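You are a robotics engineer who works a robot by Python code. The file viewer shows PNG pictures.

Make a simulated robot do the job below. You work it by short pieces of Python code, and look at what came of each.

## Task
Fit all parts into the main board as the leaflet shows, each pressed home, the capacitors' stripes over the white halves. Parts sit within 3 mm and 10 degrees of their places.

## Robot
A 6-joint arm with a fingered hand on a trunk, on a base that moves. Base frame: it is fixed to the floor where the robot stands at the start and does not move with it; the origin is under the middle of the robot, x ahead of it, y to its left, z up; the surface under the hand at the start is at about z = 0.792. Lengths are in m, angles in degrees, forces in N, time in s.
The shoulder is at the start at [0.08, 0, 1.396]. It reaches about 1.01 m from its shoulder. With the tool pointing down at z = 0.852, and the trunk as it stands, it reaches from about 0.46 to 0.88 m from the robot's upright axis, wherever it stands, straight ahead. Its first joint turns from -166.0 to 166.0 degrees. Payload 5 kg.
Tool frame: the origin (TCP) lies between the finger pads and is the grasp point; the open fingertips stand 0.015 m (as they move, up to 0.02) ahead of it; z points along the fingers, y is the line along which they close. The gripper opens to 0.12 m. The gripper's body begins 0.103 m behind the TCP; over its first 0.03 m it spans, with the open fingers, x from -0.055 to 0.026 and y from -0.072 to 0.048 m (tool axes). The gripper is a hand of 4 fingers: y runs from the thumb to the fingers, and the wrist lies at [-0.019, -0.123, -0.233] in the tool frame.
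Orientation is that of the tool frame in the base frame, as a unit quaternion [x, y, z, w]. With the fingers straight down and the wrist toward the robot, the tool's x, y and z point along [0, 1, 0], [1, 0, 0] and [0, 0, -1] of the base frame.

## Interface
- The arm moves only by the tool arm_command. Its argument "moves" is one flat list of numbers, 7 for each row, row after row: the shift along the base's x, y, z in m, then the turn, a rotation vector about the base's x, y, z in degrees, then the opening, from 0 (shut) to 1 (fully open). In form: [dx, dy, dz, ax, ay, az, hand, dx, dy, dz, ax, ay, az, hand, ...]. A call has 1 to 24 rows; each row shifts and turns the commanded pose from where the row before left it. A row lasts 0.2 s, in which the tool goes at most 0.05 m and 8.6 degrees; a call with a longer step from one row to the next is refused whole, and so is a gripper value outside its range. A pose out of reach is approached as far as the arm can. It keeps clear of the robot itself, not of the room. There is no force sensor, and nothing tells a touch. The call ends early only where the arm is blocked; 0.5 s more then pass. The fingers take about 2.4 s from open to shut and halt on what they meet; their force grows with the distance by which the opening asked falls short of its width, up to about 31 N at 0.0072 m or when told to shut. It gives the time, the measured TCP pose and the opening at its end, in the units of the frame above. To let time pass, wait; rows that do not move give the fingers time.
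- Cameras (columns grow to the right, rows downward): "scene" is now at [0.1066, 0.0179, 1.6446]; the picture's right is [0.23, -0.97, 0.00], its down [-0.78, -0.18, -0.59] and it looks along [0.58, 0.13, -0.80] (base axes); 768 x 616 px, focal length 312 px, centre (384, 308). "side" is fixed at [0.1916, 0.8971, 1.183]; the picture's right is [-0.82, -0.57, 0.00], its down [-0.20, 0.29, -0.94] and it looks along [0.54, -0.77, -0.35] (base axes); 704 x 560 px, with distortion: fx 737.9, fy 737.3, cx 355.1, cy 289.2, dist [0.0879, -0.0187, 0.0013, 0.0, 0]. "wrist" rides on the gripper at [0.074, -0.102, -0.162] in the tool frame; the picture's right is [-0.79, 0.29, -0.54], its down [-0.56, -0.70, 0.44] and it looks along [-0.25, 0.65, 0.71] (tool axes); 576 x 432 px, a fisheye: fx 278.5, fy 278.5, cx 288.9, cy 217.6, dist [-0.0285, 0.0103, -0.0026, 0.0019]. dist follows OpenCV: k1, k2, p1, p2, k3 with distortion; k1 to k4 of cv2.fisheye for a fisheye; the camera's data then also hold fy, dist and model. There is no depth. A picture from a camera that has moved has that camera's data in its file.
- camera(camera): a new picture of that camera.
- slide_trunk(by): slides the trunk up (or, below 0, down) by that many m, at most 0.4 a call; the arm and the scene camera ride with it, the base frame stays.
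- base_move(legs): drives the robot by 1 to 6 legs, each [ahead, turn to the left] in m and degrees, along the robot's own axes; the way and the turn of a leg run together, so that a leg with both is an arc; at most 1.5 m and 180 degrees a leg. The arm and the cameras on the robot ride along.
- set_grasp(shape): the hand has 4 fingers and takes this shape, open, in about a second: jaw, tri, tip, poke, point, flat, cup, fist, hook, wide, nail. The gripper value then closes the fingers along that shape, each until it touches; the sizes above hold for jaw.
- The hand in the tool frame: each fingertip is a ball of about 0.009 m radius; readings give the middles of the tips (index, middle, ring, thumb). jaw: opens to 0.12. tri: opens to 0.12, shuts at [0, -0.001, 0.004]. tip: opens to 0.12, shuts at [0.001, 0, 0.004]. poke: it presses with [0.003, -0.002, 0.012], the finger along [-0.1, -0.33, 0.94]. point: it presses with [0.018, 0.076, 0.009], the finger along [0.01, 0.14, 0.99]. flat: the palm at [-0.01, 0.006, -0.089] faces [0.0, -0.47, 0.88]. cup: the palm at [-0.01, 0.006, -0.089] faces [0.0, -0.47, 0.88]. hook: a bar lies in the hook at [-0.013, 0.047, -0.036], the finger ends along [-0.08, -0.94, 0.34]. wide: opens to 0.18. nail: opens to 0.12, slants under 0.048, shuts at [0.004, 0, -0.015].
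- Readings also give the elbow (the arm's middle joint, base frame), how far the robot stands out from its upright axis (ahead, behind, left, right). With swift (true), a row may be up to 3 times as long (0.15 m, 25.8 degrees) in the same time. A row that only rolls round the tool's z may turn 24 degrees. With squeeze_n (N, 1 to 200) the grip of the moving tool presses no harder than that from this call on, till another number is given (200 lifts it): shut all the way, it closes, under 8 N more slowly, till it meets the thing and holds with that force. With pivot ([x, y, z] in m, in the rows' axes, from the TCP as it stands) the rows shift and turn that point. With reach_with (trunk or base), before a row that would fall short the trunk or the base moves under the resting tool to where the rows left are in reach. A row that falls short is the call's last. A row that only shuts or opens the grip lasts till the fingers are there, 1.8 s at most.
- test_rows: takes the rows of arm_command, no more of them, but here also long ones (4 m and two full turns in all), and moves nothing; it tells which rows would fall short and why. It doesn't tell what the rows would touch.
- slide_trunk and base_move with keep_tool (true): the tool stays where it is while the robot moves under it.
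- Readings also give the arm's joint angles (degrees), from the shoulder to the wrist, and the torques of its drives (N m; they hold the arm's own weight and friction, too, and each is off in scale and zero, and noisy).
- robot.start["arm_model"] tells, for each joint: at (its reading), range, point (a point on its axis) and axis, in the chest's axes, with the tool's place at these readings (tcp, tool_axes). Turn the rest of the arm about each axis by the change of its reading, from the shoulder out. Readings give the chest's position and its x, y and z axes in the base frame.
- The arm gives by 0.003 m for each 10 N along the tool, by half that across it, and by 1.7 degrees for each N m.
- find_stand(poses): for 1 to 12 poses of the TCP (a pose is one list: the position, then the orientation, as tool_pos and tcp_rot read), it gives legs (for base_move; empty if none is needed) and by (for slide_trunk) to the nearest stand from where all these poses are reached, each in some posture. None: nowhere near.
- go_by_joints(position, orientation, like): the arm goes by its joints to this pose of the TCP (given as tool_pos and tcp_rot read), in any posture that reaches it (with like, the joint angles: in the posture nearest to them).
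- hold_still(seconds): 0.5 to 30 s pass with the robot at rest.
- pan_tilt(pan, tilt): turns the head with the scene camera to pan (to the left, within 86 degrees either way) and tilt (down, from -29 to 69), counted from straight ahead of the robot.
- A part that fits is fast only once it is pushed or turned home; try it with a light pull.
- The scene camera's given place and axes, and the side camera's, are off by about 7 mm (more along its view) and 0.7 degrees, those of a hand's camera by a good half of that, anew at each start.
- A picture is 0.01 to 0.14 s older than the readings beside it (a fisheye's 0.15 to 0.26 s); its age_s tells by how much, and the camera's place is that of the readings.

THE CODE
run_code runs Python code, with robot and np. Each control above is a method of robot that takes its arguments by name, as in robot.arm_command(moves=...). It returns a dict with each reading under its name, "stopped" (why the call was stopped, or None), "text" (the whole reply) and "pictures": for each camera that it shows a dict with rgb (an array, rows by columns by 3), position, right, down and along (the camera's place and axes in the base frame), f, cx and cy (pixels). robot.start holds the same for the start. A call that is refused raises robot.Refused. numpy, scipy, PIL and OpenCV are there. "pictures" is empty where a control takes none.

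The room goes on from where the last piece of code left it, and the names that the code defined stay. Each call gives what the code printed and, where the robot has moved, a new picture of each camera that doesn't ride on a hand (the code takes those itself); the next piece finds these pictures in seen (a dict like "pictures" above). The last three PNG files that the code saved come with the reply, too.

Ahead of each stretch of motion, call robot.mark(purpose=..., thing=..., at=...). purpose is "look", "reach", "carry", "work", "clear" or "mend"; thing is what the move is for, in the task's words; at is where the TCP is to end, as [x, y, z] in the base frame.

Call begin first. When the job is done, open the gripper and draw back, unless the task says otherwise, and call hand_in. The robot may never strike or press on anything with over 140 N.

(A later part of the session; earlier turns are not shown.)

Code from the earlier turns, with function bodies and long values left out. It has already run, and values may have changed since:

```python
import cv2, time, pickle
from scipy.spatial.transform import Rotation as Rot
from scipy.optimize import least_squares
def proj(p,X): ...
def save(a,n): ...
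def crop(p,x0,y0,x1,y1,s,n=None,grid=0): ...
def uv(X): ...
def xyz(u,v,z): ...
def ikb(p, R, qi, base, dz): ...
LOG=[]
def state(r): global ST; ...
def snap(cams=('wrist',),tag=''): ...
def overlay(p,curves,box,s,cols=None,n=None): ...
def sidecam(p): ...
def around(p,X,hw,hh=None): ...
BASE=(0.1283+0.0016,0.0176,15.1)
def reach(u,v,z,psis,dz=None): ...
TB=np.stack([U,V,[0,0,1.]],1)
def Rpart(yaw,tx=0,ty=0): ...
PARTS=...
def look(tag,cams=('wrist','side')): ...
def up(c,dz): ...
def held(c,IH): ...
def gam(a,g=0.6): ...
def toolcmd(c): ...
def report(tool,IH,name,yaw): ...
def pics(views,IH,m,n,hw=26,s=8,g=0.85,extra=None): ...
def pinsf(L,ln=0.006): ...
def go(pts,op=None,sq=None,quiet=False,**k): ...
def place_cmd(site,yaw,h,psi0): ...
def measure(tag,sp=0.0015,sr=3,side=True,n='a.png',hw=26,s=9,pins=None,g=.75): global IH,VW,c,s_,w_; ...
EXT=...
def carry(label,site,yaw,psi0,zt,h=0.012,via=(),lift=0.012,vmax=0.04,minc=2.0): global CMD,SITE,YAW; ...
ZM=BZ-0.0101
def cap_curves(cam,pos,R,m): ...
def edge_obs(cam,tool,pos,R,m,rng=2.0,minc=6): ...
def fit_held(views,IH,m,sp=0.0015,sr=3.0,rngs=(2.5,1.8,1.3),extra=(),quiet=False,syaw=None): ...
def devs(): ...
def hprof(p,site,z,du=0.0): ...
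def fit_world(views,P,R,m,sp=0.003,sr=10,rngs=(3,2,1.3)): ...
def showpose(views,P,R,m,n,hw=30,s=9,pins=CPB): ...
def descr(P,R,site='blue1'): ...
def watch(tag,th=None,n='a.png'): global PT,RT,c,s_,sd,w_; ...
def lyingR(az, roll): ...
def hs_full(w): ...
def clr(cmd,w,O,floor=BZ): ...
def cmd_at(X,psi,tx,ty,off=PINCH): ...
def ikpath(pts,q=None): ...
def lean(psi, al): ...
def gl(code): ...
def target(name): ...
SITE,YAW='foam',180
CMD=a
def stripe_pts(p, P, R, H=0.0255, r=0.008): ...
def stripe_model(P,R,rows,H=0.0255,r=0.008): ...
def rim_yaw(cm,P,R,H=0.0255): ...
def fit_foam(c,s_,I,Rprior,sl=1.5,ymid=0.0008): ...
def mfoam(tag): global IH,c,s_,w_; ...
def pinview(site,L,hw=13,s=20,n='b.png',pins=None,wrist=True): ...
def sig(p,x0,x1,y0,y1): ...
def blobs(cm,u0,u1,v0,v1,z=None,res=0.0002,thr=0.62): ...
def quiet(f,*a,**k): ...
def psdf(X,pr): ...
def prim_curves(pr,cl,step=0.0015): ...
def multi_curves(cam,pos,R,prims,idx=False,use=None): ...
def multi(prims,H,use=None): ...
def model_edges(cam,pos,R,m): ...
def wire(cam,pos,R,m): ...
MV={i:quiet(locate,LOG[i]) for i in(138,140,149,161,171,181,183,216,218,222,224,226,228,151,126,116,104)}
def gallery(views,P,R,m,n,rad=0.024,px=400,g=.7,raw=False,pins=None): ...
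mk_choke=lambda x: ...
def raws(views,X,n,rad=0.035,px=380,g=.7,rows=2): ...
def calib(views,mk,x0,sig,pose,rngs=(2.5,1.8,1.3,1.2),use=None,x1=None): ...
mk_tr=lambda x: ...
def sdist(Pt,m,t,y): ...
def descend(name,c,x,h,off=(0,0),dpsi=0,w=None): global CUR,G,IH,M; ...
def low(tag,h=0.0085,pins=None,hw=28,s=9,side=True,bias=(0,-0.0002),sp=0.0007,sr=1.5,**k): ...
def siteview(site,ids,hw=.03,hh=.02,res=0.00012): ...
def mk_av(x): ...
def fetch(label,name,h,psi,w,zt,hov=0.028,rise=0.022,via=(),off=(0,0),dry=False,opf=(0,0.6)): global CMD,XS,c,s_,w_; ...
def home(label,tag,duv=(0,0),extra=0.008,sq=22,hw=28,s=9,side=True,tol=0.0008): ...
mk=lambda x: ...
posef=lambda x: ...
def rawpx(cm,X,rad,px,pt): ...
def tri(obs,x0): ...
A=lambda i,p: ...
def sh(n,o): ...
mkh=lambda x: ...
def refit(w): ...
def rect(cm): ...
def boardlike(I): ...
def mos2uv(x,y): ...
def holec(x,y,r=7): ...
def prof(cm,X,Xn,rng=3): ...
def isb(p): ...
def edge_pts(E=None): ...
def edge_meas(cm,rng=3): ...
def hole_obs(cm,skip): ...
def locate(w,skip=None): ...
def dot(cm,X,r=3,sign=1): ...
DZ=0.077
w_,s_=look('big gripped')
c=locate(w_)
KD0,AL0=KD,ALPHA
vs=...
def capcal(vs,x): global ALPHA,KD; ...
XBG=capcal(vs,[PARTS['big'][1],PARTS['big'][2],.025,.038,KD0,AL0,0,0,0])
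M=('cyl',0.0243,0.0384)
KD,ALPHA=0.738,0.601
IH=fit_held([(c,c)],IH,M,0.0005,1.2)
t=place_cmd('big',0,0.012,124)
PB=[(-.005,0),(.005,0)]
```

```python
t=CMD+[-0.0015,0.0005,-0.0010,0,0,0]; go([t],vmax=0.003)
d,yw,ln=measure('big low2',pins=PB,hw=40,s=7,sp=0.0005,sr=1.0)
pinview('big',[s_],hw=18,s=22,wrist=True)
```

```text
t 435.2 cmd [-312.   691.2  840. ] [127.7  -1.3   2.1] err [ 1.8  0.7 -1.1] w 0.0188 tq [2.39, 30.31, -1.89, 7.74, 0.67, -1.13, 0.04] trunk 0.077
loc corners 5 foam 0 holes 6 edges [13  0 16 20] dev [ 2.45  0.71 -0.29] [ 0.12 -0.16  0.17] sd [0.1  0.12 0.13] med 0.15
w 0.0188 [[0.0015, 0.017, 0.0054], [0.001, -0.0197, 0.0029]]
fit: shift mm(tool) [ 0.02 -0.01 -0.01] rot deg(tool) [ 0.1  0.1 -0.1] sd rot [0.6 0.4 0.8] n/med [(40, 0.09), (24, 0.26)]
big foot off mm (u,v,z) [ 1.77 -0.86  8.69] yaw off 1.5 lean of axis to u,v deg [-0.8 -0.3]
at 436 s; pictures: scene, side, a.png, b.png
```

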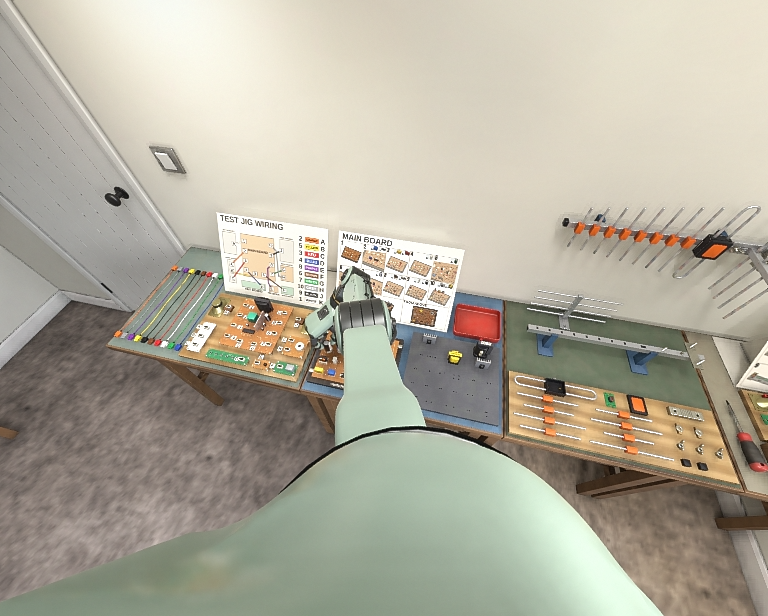

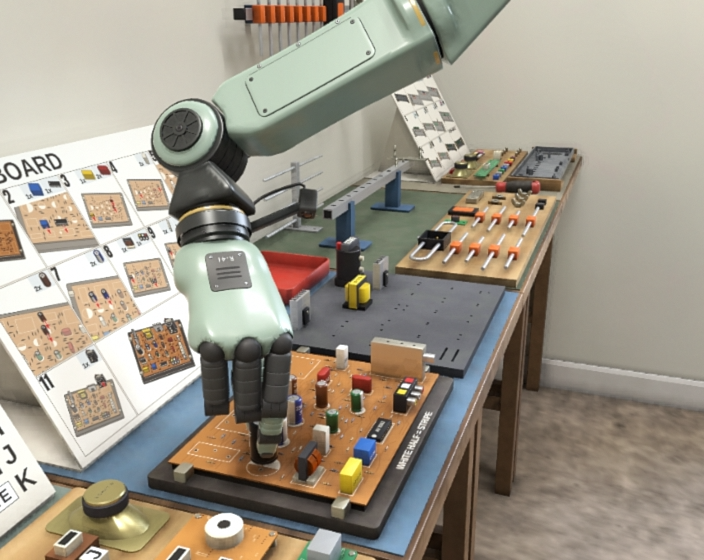

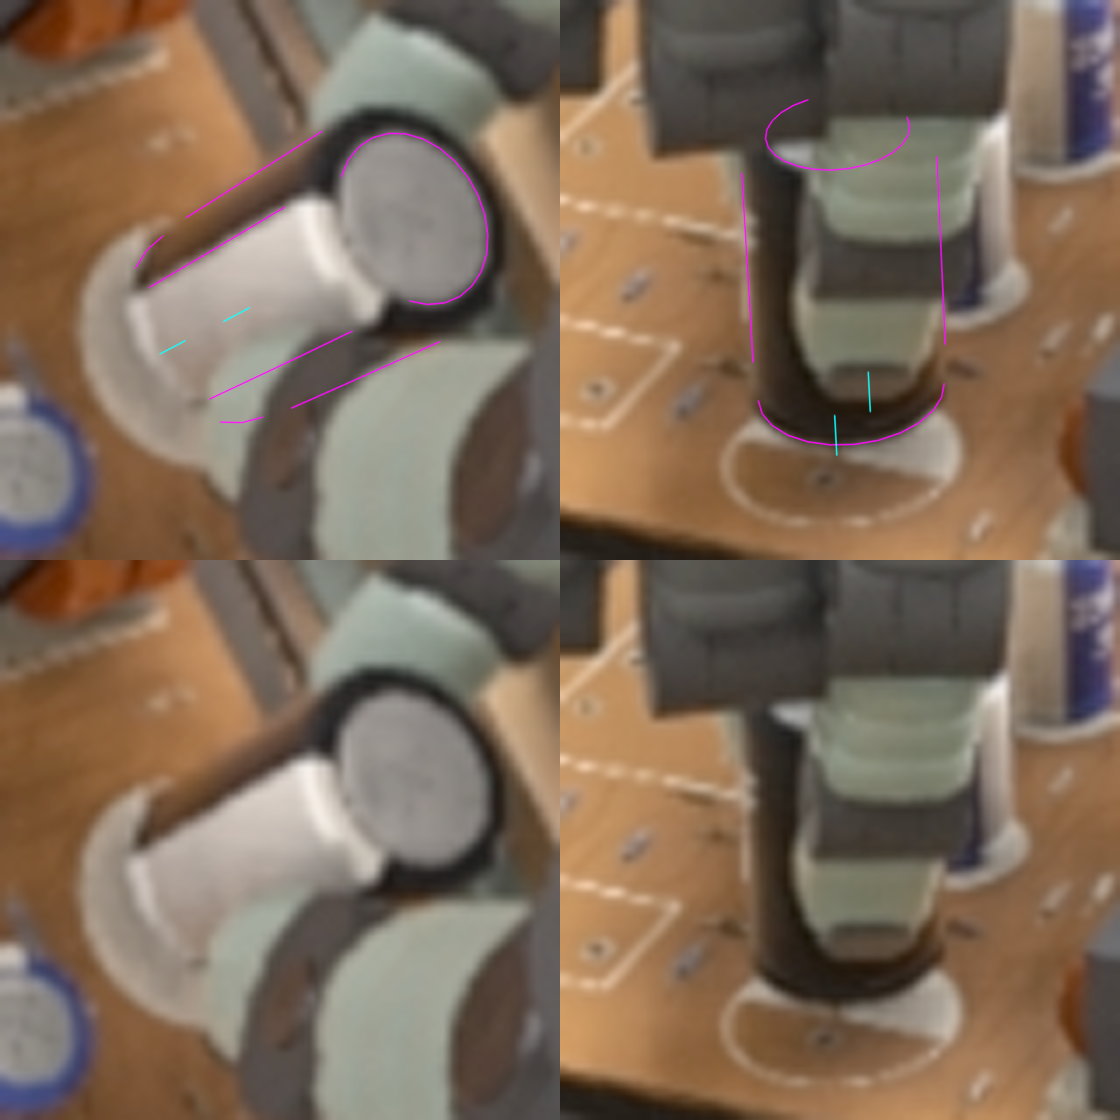

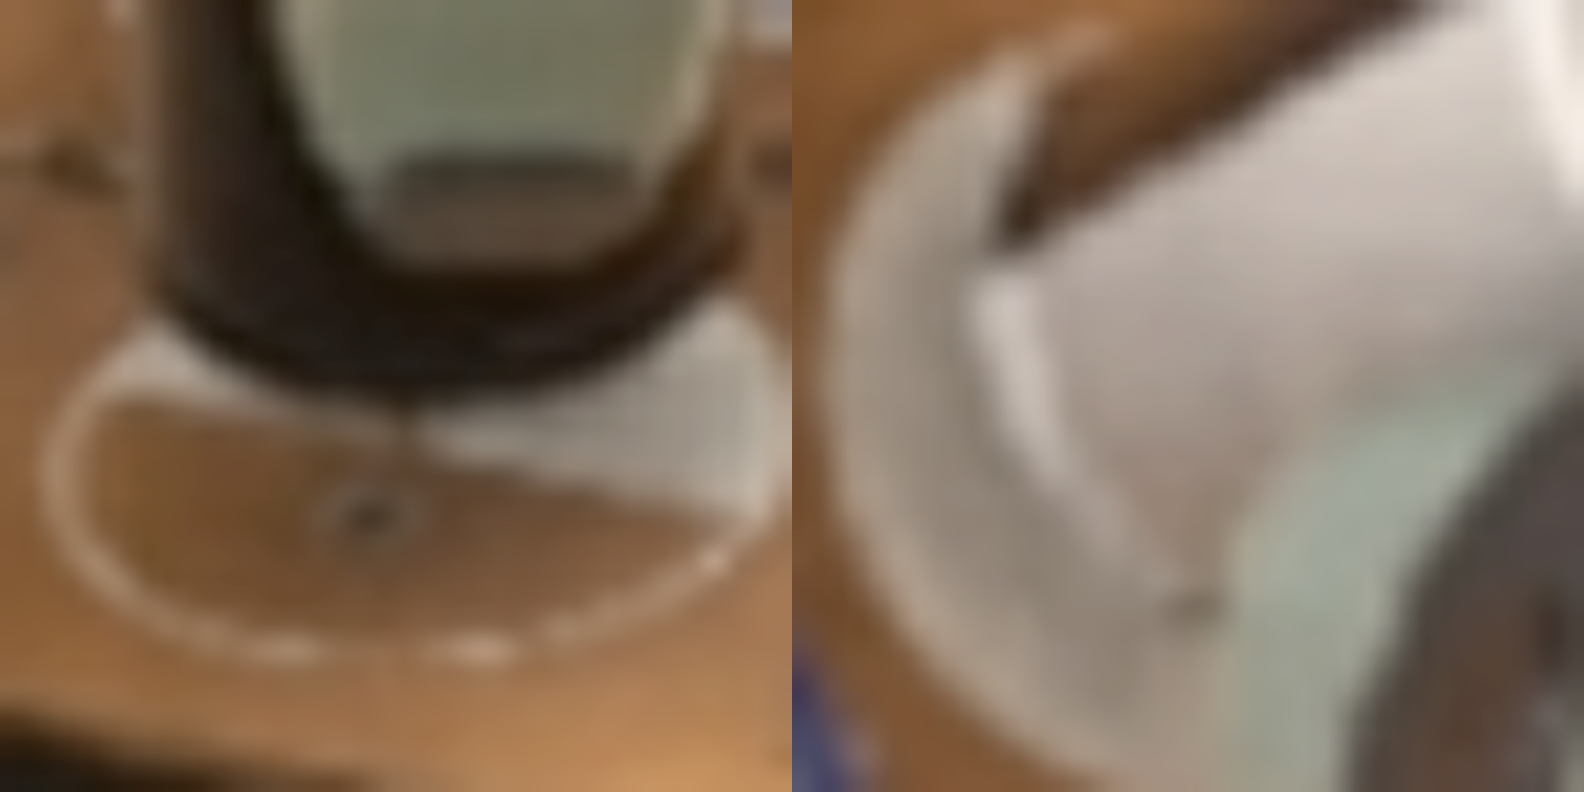

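```python
for i in (286,288,290):
    st=LOG[i]['st']; print(LOG[i]['tag'],np.round(st['joint angles'],2),np.round(st['joint torques'],2),np.round(st['tool_pos'],4),st['chest position'],uv(np.array(st['elbow'])).round(3))
q=np.array(LOG[288]['st']['joint angles'],float)
for i in (286,288,290):
    qq,e=ikb(*toolcmd(LOG[i]['st']['cmd']),q,BASE,DZ); print(qq.round(2),e)
pp=robot.camera(camera='scene')['pictures']['scene']
save(np.hstack([cv2.resize(crop(pp,290,215,450,375,5),(800,800)),cv2.resize(crop(s_,90,60,400,370,3),(800,800))]),'a.png')
save(gam(crop(c,0,0,576,432,2),.8),'b.png')
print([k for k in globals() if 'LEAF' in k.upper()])
```

```text
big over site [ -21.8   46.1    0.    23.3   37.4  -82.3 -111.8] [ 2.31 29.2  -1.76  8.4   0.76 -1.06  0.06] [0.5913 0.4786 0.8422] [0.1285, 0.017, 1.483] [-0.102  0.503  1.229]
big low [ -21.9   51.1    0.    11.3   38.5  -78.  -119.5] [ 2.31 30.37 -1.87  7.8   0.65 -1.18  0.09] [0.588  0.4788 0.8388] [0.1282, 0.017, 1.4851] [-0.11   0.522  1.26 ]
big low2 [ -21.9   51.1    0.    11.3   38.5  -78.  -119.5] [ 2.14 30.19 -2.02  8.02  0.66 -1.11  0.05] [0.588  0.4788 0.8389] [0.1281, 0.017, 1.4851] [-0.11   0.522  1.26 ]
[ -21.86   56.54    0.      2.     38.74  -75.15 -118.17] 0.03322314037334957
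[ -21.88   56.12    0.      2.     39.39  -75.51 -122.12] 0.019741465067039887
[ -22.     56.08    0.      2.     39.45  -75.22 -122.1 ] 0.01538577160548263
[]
at 436 s; pictures: a.png, b.png
```

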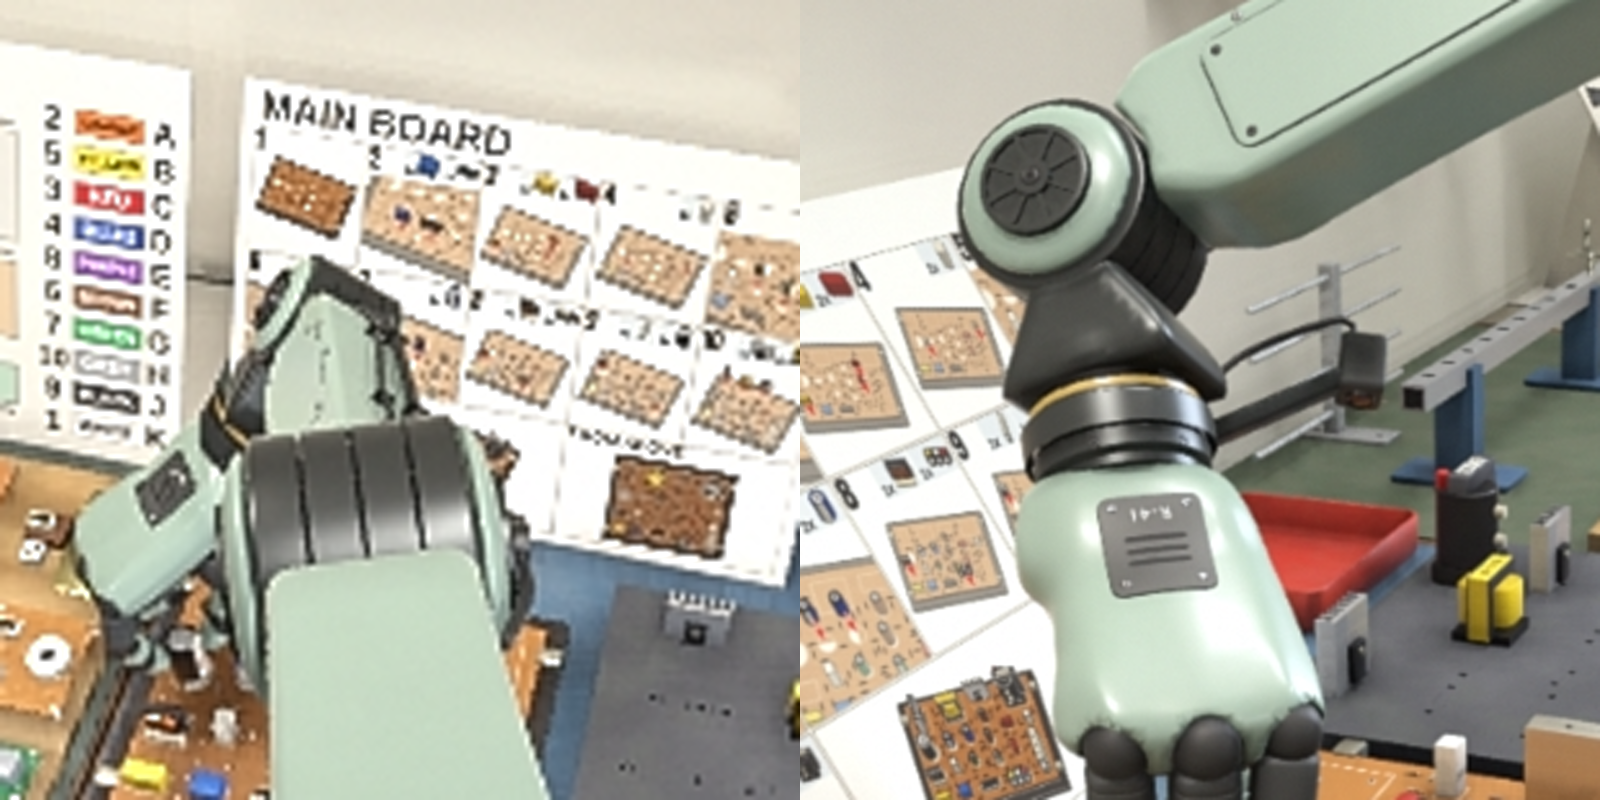

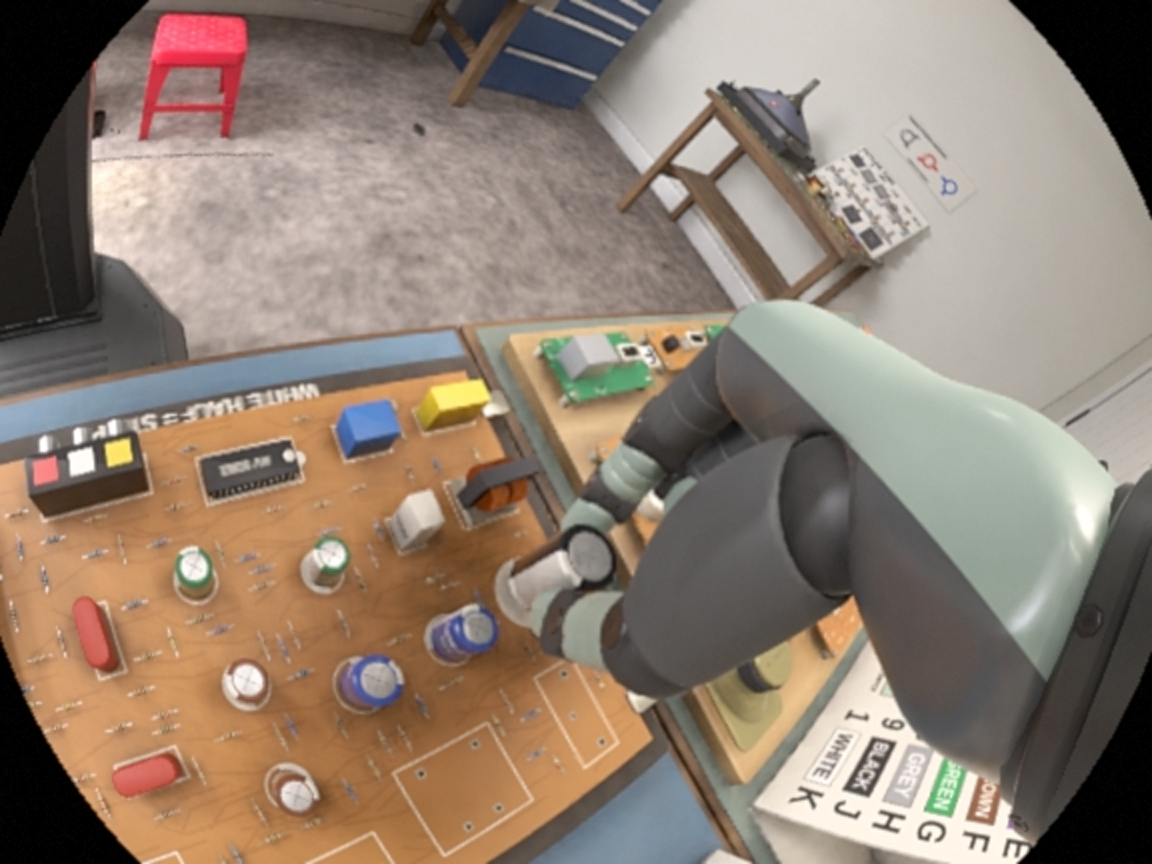

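```python
DZ=ST['chest position'][2]-1.396; print(DZ, ST['trunk travel left (down, up)'], ST['stands out'])
for dz in (0.089,0.03,0.0,-0.03):
    print('dz',dz)
    for nm,(u,v,z,psi) in dict(big=(-.311,.691,.822,128),hs1=(-.305,.746,.822,86),tr=(-.244,.748,.82,90),trN=(-.244,.748,.82,-90),hs2=(-.184,.76,.822,-4),fb=(-.1165,.746,.84,90),fb0=(-.1165,.746,.84,0),hsA=(.02,.803,.825,-4),hsB=(.2,.749,.825,-4),trp=(.111,.754,.82,-90),trp2=(.111,.754,.82,90),fbp=(.196,.8,.84,90),fbp0=(.196,.8,.84,0),fbpn=(.196,.8,.84,-90)).items():
        print('  ',nm,reach(u,v,z,[psi],dz)[0][1:])
```

```text
0.08910000000000018 [-0.763, 0.077] [0.711, 0.296, 0.389, 0.338]
dz 0.089
   big (np.float64(0.015), [-23.0, 50.0, 12.0, 37.0, -75.0, -119.0])
   hs1 (np.float64(0.0), [-20.0, 34.0, 43.0, 37.0, -65.0, -79.0])
   tr (np.float64(0.0), [-14.0, 32.0, 46.0, 38.0, -72.0, -86.0])
   trN (np.float64(0.0799), [-36.0, 50.0, 12.0, -29.0, -83.0, 135.0])
   hs2 (np.float64(0.0), [-24.0, 13.0, 77.0, -20.0, -57.0, 34.0])
   fb (np.float64(0.0), [-1.0, 27.0, 58.0, 37.0, -85.0, -92.0])
   fb0 (np.float64(0.0), [-15.0, 7.0, 88.0, -11.0, -59.0, 18.0])
   hsA (np.float64(0.0), [2.0, 13.0, 77.0, -2.0, -53.0, 3.0])
   hsB (np.float64(0.0), [25.0, 11.0, 79.0, 15.0, -56.0, -26.0])
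   trp (np.float64(0.0), [-3.0, 22.0, 62.0, -37.0, -88.0, 96.0])
   trp2 (np.float64(0.0), [21.0, 41.0, 29.0, 34.0, -86.0, -118.0])
   fbp (np.float64(0.1376), [26.0, 53.0, 12.0, 33.0, -78.0, -126.0])
   fbp0 (np.float64(0.0), [23.0, 19.0, 71.0, 16.0, -56.0, -28.0])
   fbpn (np.float64(0.0), [6.0, 31.0, 52.0, -37.0, -81.0, 90.0])
dz 0.03
   big (np.float64(0.0), [-23.0, 40.0, 43.0, 36.0, -93.0, -106.0])
   hs1 (np.float64(0.0), [-20.0, 31.0, 59.0, 35.0, -76.0, -71.0])
   tr (np.float64(0.0), [-14.0, 30.0, 61.0, 36.0, -82.0, -79.0])
   trN (np.float64(0.0), [-36.0, 48.0, 26.0, -29.0, -97.0, 129.0])
   hs2 (np.float64(0.0), [-24.0, 12.0, 87.0, -18.0, -67.0, 30.0])
   fb (np.float64(0.0), [-1.0, 26.0, 70.0, 37.0, -94.0, -86.0])
   fb0 (np.float64(0.0), [-15.0, 7.0, 97.0, -10.0, -68.0, 16.0])
   hsA (np.float64(0.0), [2.0, 13.0, 87.0, -2.0, -63.0, 2.0])
   hsB (np.float64(0.0), [25.0, 11.0, 89.0, 14.0, -66.0, -23.0])
   trp (np.float64(0.0), [-3.0, 21.0, 74.0, -37.0, -96.0, 89.0])
   trp2 (np.float64(0.0), [21.0, 36.0, 50.0, 35.0, -99.0, -110.0])
   fbp (np.float64(0.0474), [26.0, 57.0, 12.0, 33.0, -86.0, -124.0])
   fbp0 (np.float64(0.0), [23.0, 19.0, 81.0, 15.0, -66.0, -25.0])
   fbpn (np.float64(0.0), [6.0, 29.0, 65.0, -37.0, -90.0, 83.0])
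dz 0.0
   big (np.float64(0.0), [-23.0, 38.0, 51.0, 36.0, -98.0, -103.0])
   hs1 (np.float64(0.0), [-20.0, 30.0, 64.0, 34.0, -80.0, -68.0])
   tr (np.float64(0.0), [-14.0, 29.0, 66.0, 36.0, -86.0, -76.0])
   trN (np.float64(0.0), [-36.0, 44.0, 39.0, -30.0, -105.0, 124.0])
   hs2 (np.float64(0.0), [-24.0, 13.0, 92.0, -17.0, -72.0, 29.0])
   fb (np.float64(0.0), [-1.0, 26.0, 74.0, 37.0, -98.0, -83.0])
   fb0 (np.float64(0.0), [-15.0, 8.0, 101.0, -10.0, -73.0, 15.0])
   hsA (np.float64(0.0), [2.0, 13.0, 92.0, -1.0, -68.0, 2.0])
   hsB (np.float64(0.0), [25.0, 12.0, 94.0, 13.0, -71.0, -22.0])
   trp (np.float64(0.0), [-3.0, 21.0, 79.0, -38.0, -100.0, 86.0])
   trp2 (np.float64(0.0), [21.0, 35.0, 57.0, 35.0, -104.0, -106.0])
   fbp (np.float64(0.0066), [26.0, 59.0, 12.0, 33.0, -89.0, -122.0])
   fbp0 (np.float64(0.0), [23.0, 19.0, 86.0, 14.0, -71.0, -24.0])
   fbpn (np.float64(0.0), [6.0, 29.0, 70.0, -37.0, -94.0, 80.0])
dz -0.03
   big (np.float64(0.0), [-23.0, 38.0, 57.0, 37.0, -102.0, -99.0])
   hs1 (np.float64(0.0), [-20.0, 31.0, 69.0, 34.0, -84.0, -65.0])
   tr (np.float64(0.0), [-14.0, 29.0, 71.0, 36.0, -90.0, -73.0])
   trN (np.float64(0.0), [-36.0, 43.0, 47.0, -31.0, -111.0, 121.0])
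   hs2 (np.float64(0.0), [-24.0, 14.0, 96.0, -17.0, -76.0, 27.0])
   fb (np.float64(0.0), [-1.0, 27.0, 79.0, 38.0, -102.0, -80.0])
   fb0 (np.float64(0.0), [-15.0, 9.0, 105.0, -9.0, -78.0, 14.0])
   hsA (np.float64(0.0), [2.0, 14.0, 96.0, -1.0, -73.0, 2.0])
   hsB (np.float64(0.0), [25.0, 12.0, 98.0, 13.0, -75.0, -20.0])
   trp (np.float64(0.0), [-3.0, 22.0, 83.0, -38.0, -104.0, 83.0])
   trp2 (np.float64(0.0), [21.0, 34.0, 62.0, 36.0, -108.0, -103.0])
   fbp (np.float64(0.0), [26.0, 53.0, 31.0, 33.0, -100.0, -115.0])
   fbp0 (np.float64(0.0), [23.0, 20.0, 90.0, 14.0, -75.0, -22.0])
   fbpn (np.float64(0.0), [6.0, 29.0, 74.0, -37.0, -97.0, 77.0])
at 436 s; pictures: none, as the robot has not moved
```

```python
robot.mark(purpose='carry',thing='big capacitor',at=xyz(*place_cmd('big',0,0,127)[:3]).tolist())
go([CMD+[0.0005,0,0.0065,0,0,0]],vmax=0.007,ease=False)
r=robot.slide_trunk(by=-0.07,keep_tool=True); print(r['text'])
```

```text
t 436.5 cmd [-311.5  691.2  846.5] [127.7  -1.3   2.1] err [ 2.4  0.7 -1.8] w 0.0188 tq [2.31, 29.74, -1.93, 8.18, 0.83, -1.05, -0.01] trunk 0.077
time_s: 438.3
tool_pos: [0.5892, 0.4782, 0.8449]
tcp_rot: [-0.445, 0.895, 0.018, -0.008]
width: 0.0189
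shape: tip
fingertips: [[0.0015, 0.017, 0.0054], [-0.011, -0.0039, -0.0697], [-0.0324, -0.0045, -0.0787], [0.0011, -0.0193, 0.0026]]
joint angles: [-21.8, 39.0, 0.0, 49.1, 38.0, -98.4, -103.7]
joint torques: [2.26, 28.79, -1.72, 9.22, 0.8, -0.73, -0.02]
elbow: [0.4333, 0.209, 1.1236]
trunk travel left (down, up): [-0.693, 0.147]
robot x, y, heading: [0.1297, 0.0175, 15.0]
stands out: [0.72, 0.296, 0.389, 0.338]
chest position: [0.1292, 0.0166, 1.4154]
chest axes: [[0.9653, 0.2613, -0.0001], [-0.2613, 0.9653, -0.0001], [0.0001, 0.0001, 1.0]]
head pan, tilt: [13.1, 53.6]
at 438 s; pictures: scene, side
```

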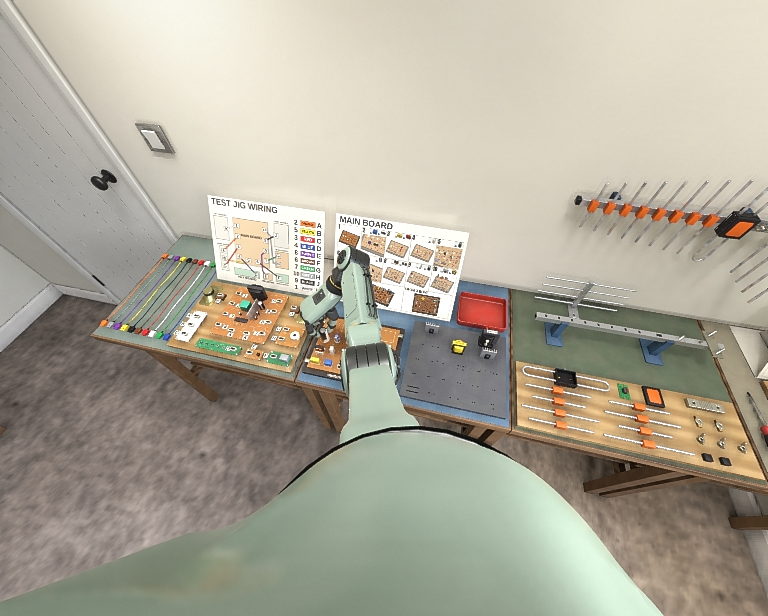

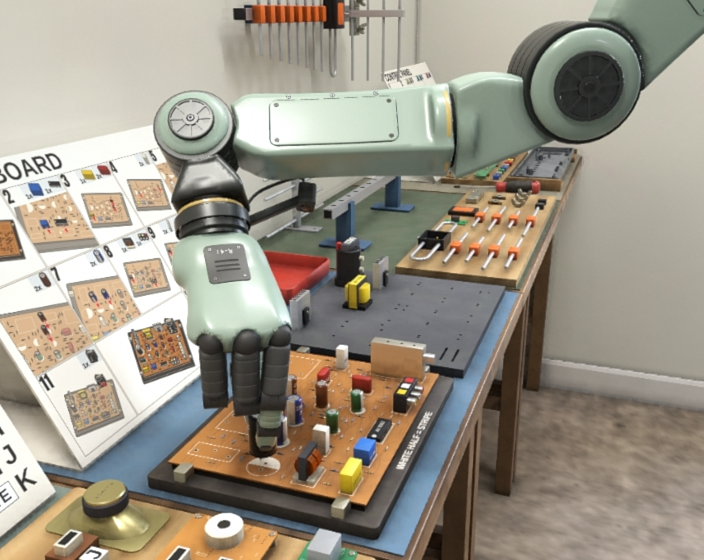

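```python
state(r); ST['cmd']=CMD.copy(); DZ=ST['chest position'][2]-1.396
print('err',((uv(np.array(r['tool_pos']))-CMD[:3])*1e3).round(1), 'rot err',np.degrees(uv(Rot.from_matrix(Rot.from_quat(r['tcp_rot']).as_matrix()@toolcmd(CMD)[1].T).as_rotvec())).round(2))
for i in (286,288,290): st=LOG[i]['st']; print(np.degrees(uv(Rot.from_matrix(Rot.from_quat(st['tcp_rot']).as_matrix()@toolcmd(st['cmd'])[1].T).as_rotvec())).round(2))
w_,s_=snap(('wrist','side'),'big after trunk'); c=locate(w_); VW=[(c,c),(sidecam(s_),c)]
IH=fit_held(VW,IH,M,0.0007,1.5); d,yw,ln=report(c,IH,SITE,YAW); pics(VW,IH,M,'a.png',hw=40,s=7,g=.75,extra=pinsf(PB))
```

```text
err [ 2.1  1.7 -1.6] rot err [-0.01 -0.24  0.21]
[0.05 0.03 0.09]
[-0.01 -0.24  0.21]
[-0.01 -0.24  0.21]
loc corners 4 foam 0 holes 7 edges [15  0 21 21] dev [ 2.39  1.39 -0.72] [ 0.12 -0.2   0.17] sd [0.09 0.13 0.13] med 0.11
fit: shift mm(tool) [-0.04 -0.07 -0.06] rot deg(tool) [-0.2 -0.1  0.1] sd rot [0.7 0.4 0.8] n/med [(37, 0.11), (24, 0.27)]
big foot off mm (u,v,z) [ 2.17 -0.12 14.82] yaw off 1.3 lean of axis to u,v deg [-0.7 -0.2]
at 438 s; pictures: a.png
```

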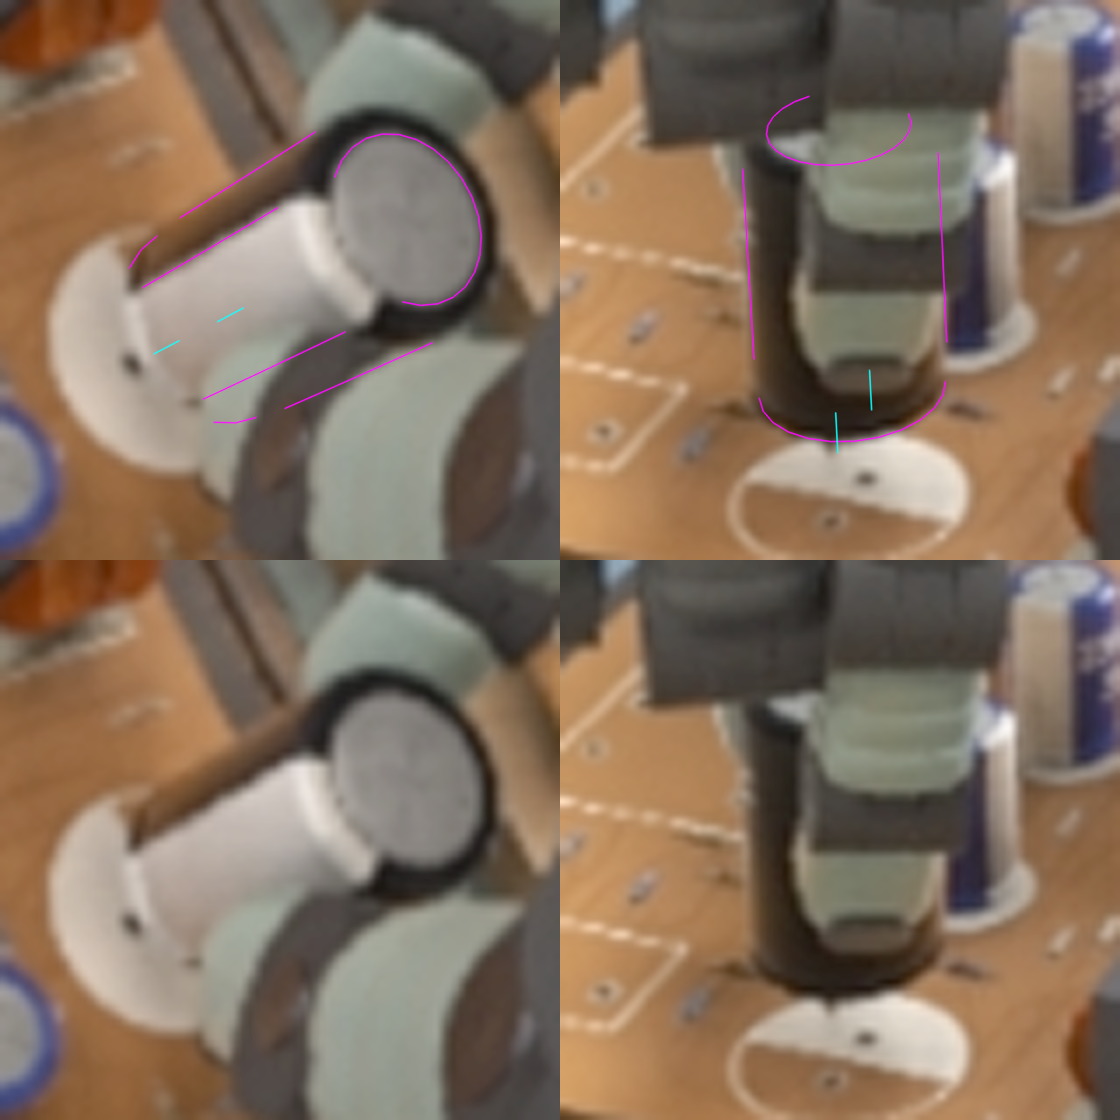

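```python
def zoomfit(cs,I,t,hw=18,s=24,X=None):
    p_,R_=held(t,I); bx=around(cs,p_ if X is None else X,hw); tt=np.linspace(0,2*np.pi,60)
    cur=[p_+np.stack([.0122*np.cos(tt),.0122*np.sin(tt),0*tt+.0004],1)@R_.T]+pinsf(PB,.0064)(p_,R_)
    return gam(overlay(cs,cur,bx,s,[(255,0,255),(0,255,255),(0,255,255)]),.7),gam(crop(cs,*bx,s),.7),bx
a,b,bx=zoomfit(sidecam(s_),IH,c); a2,b2,bx2=zoomfit(c,IH,c,hw=24,s=18)
I0=(MV[282]['tR'].T@(xyz(XBG[0],XBG[1],ZM)-MV[282]['tp']),MV[282]['tR'].T@Rpart(180)); a3,b3,_=zoomfit(MV[282],I0,MV[282],hw=24,s=18)
save(np.hstack([a,b]),'a.png'); save(np.hstack([a2,a3]),'b.png'); print(bx,bx2)
```

```text
(245, 432, 281, 468) (242, 268, 290, 316)
at 438 s; pictures: a.png, b.png
```

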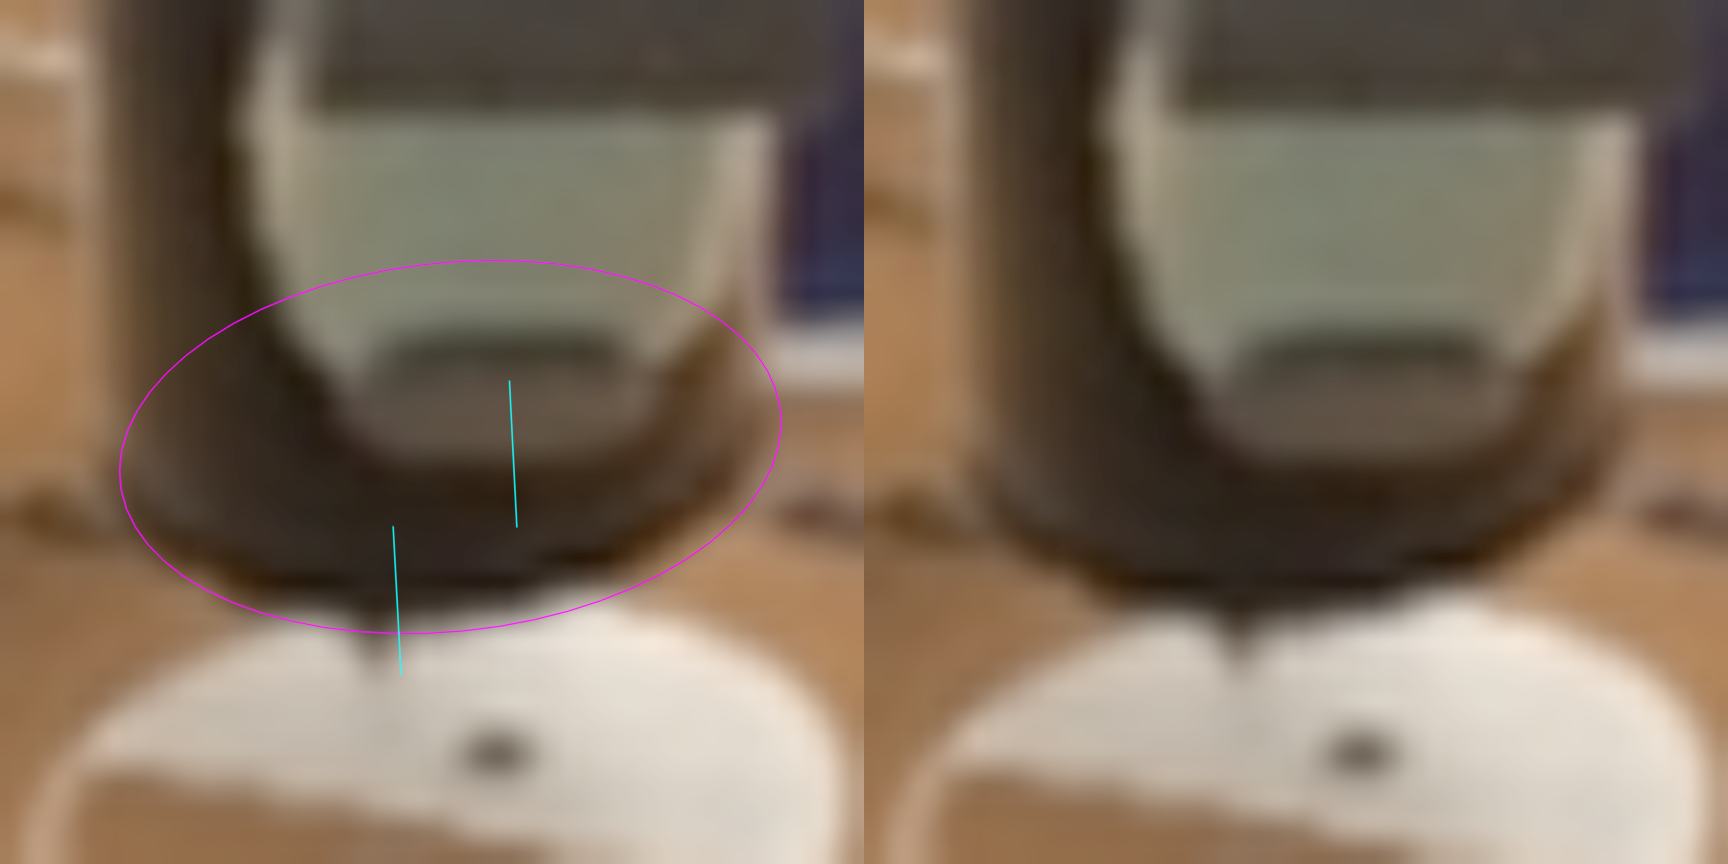

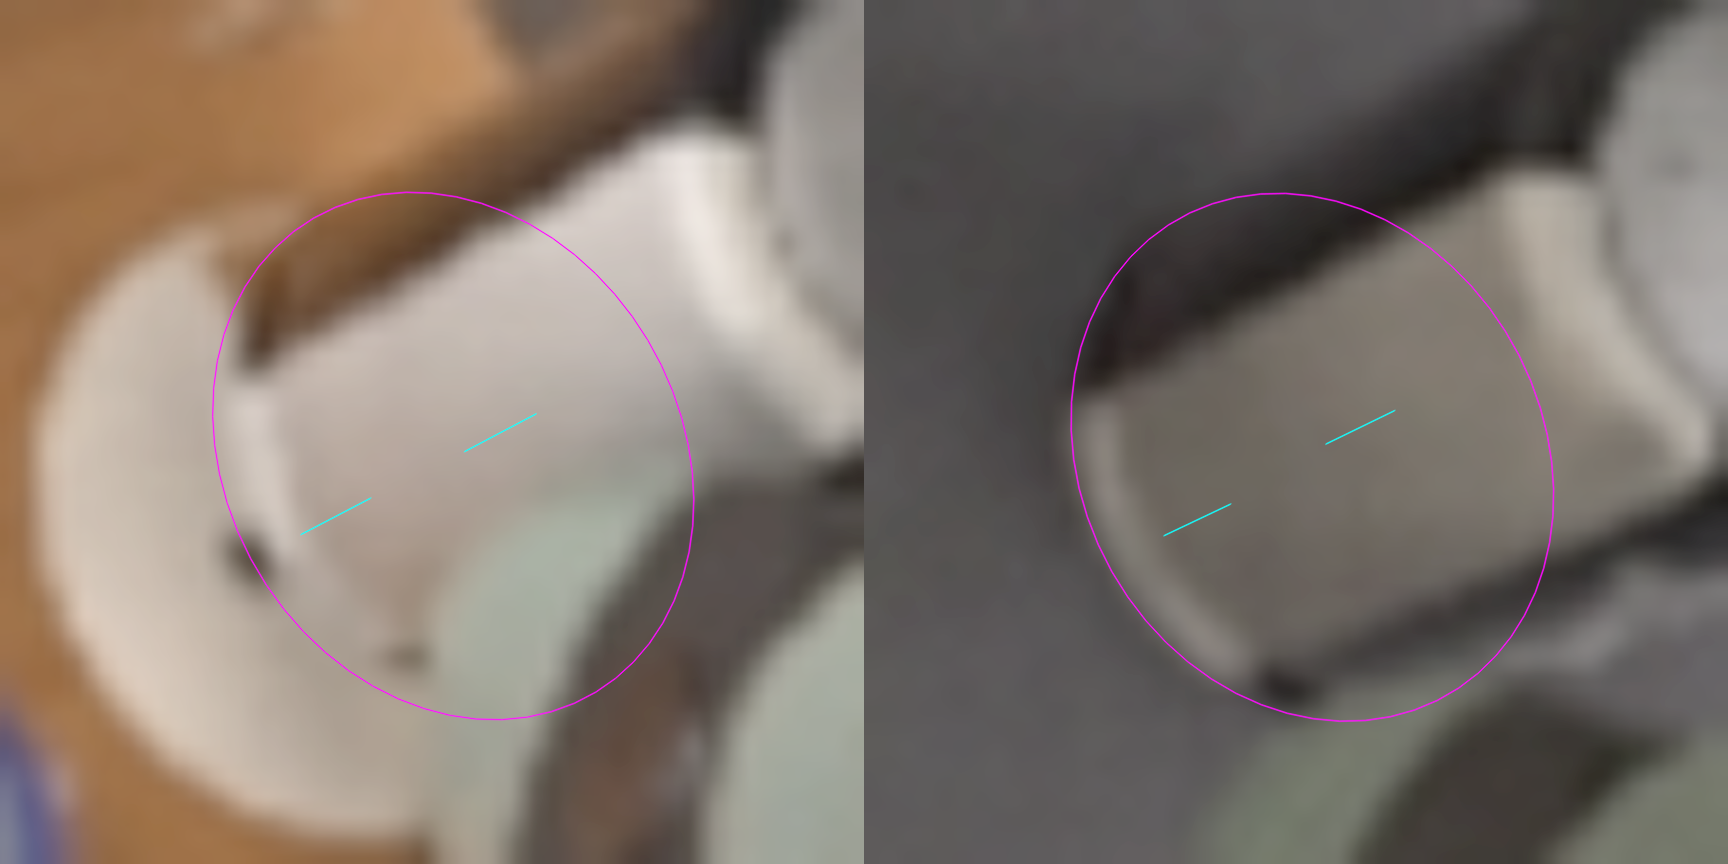

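```python
px=lambda bx,s,p:np.array(bx[:2])+(np.array(p)+.5)/s-.5
bx3=around(MV[282],held(MV[282],I0)[0],24); P0,R0_=held(MV[282],I0)
def oncyl(p,r,z0):
    s=least_squares(lambda x:proj(MV[282],P0+R0_@[r*np.cos(x[0]),r*np.sin(x[0]),x[1]])-p,[0,z0],x_scale=[.1,.001]); return np.array([r*np.cos(s.x[0]),r*np.sin(s.x[0]),s.x[1]]),np.degrees(s.x[0])
BL,a1=oncyl(px(bx3,18,(206,402)),.0122,0); TL,a2_=oncyl(px(bx3,18,(641,168)),.0122,.037); TR_,a3_=oncyl(px(bx3,18,(848,450)),.0122,.037); print(BL*1e3,a1,TL*1e3,a2_,TR_*1e3,a3_)
cs=sidecam(s_)
ex=[(c,c,BL,px(bx2,18,(228,385)),0.15),(cs,c,(-.005,0,-.0064),px(bx,24,(377,672)),np.array([.08,.4]))]
I2=fit_held(VW,IH,M,0.001,2,extra=ex); report(c,I2,SITE,YAW); print(I2[0]*1e3)
a,b,_=zoomfit(cs,I2,c); a2,b2,_=zoomfit(c,I2,c,hw=24,s=18); save(np.hstack([a,a2]),'a.png'); pics(VW,I2,M,'b.png',hw=40,s=7,g=.75,extra=pinsf(PB))
```

```text
[ 9.79336745 -7.27529752  0.30065943] -36.60792141080802 [ 9.87865704 -7.15905965 36.91620747] -35.930831752238056 [10.81806598  5.63998657 40.74264362] 27.535233261601363
fit: shift mm(tool) [-0.14  0.01 -0.14] rot deg(tool) [-0.8 -1.2  1.2] sd rot [0.4 0.2 0.6] n/med [(36, 0.14), (24, 0.37)]
big foot off mm (u,v,z) [ 1.45  0.19 14.97] yaw off 0.1 lean of axis to u,v deg [ 0.7 -0.7]
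[ 2.00402381 -2.72205975 28.04424836]
at 438 s; pictures: a.png, b.png
```

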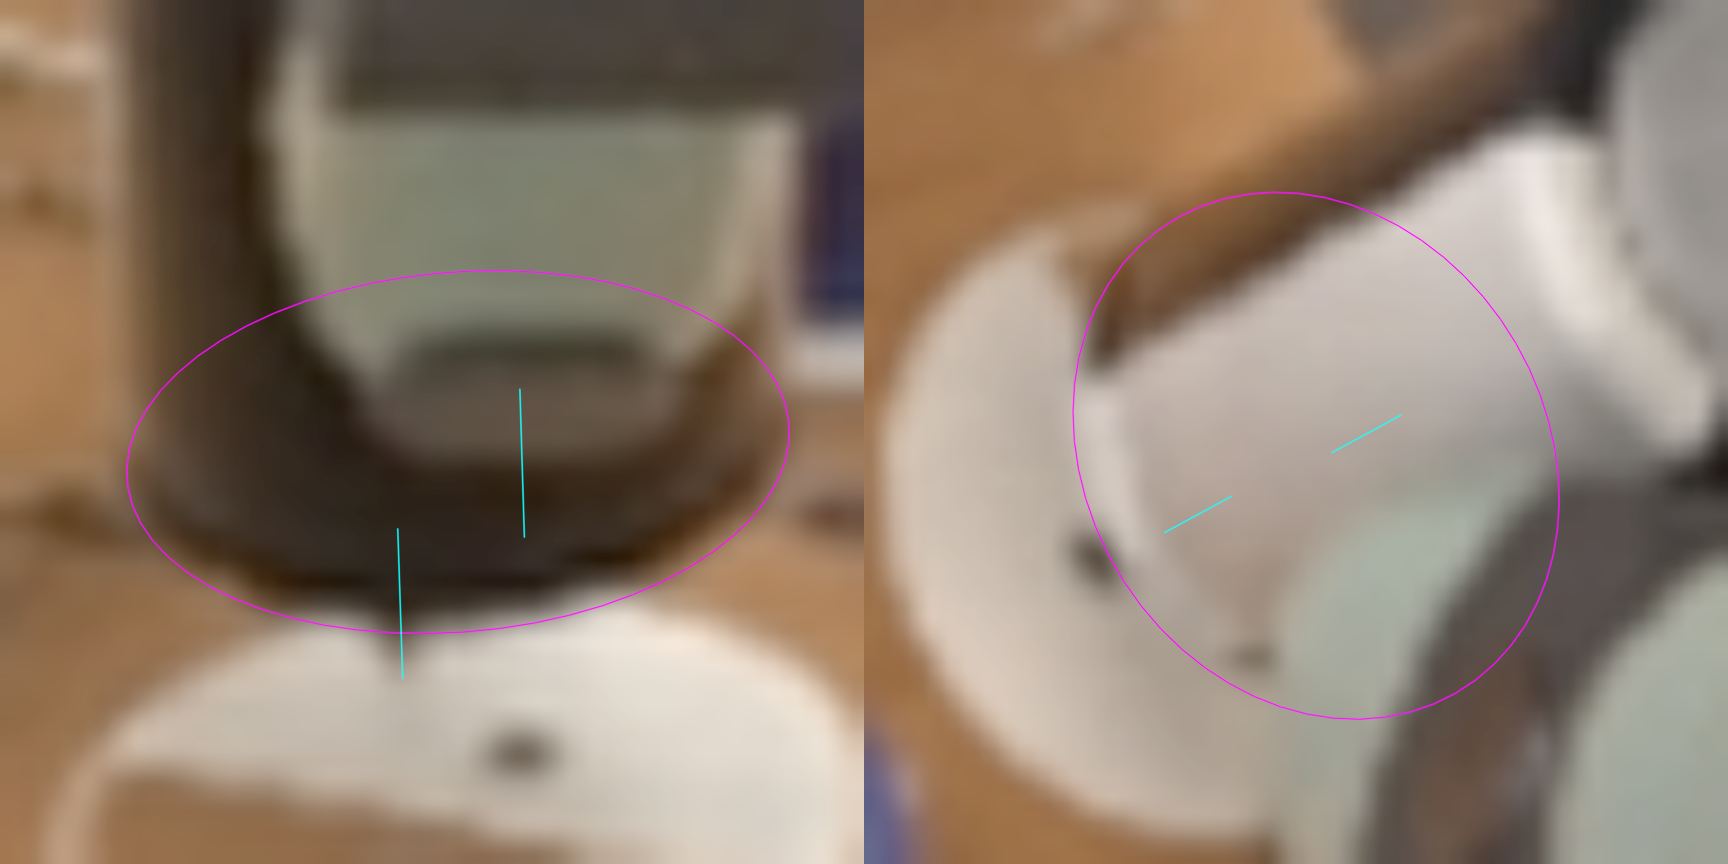

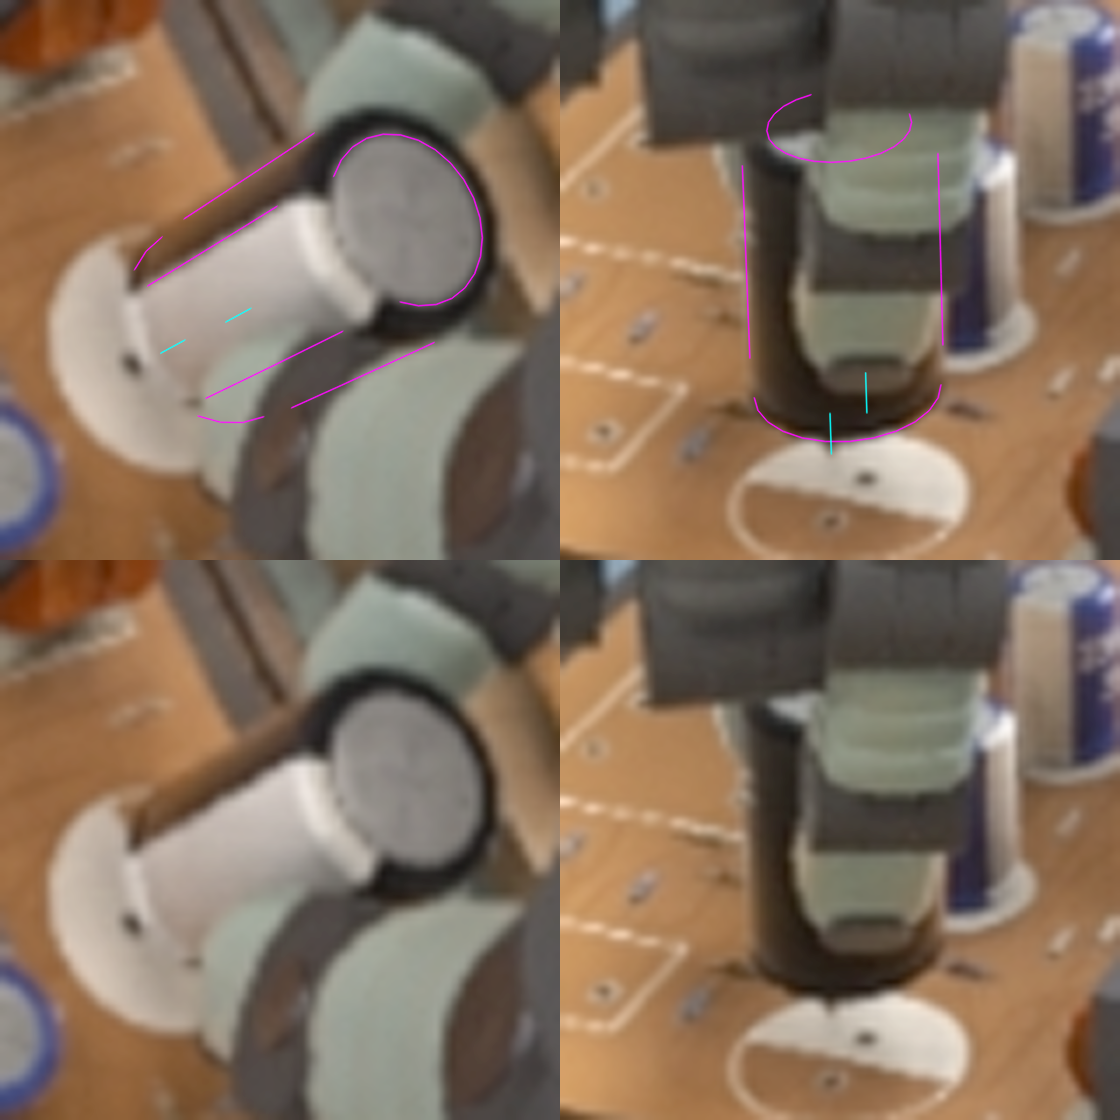

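```python
IH=I2
go([CMD+[-0.0014,-0.0005,-0.0066,0,0,0]],vmax=0.005)
w_,s_=look('big low3'); c=locate(w_); cs=sidecam(s_); VW=[(c,c),(cs,c)]; d,yw,ln=report(c,IH,SITE,YAW)
a,b,_=zoomfit(cs,IH,c); a2,b2,_=zoomfit(c,IH,c,hw=24,s=18); save(np.hstack([a,a2]),'a.png'); print([ST['fingertips'][i] for i in(0,3)])
```

```text
t 439.2 cmd [-312.9  690.7  839.9] [127.7  -1.3   2.1] err [ 2.9 -0.1 -2.1] w 0.0189 tq [2.14, 28.85, -1.86, 9.66, 0.83, -0.79, 0.06] trunk 0.147
loc corners 3 foam 0 holes 5 edges [13  0 20 20] dev [ 2.63  0.78 -0.87] [ 0.1  -0.18  0.17] sd [0.1  0.14 0.14] med 0.15
big foot off mm (u,v,z) [ 0.29 -0.93  8.21] yaw off 0.1 lean of axis to u,v deg [ 0.7 -0.6]
[[0.0015, 0.017, 0.0054], [0.0005, -0.0215, 0.0032]]
at 440 s; pictures: scene, side, a.png
```

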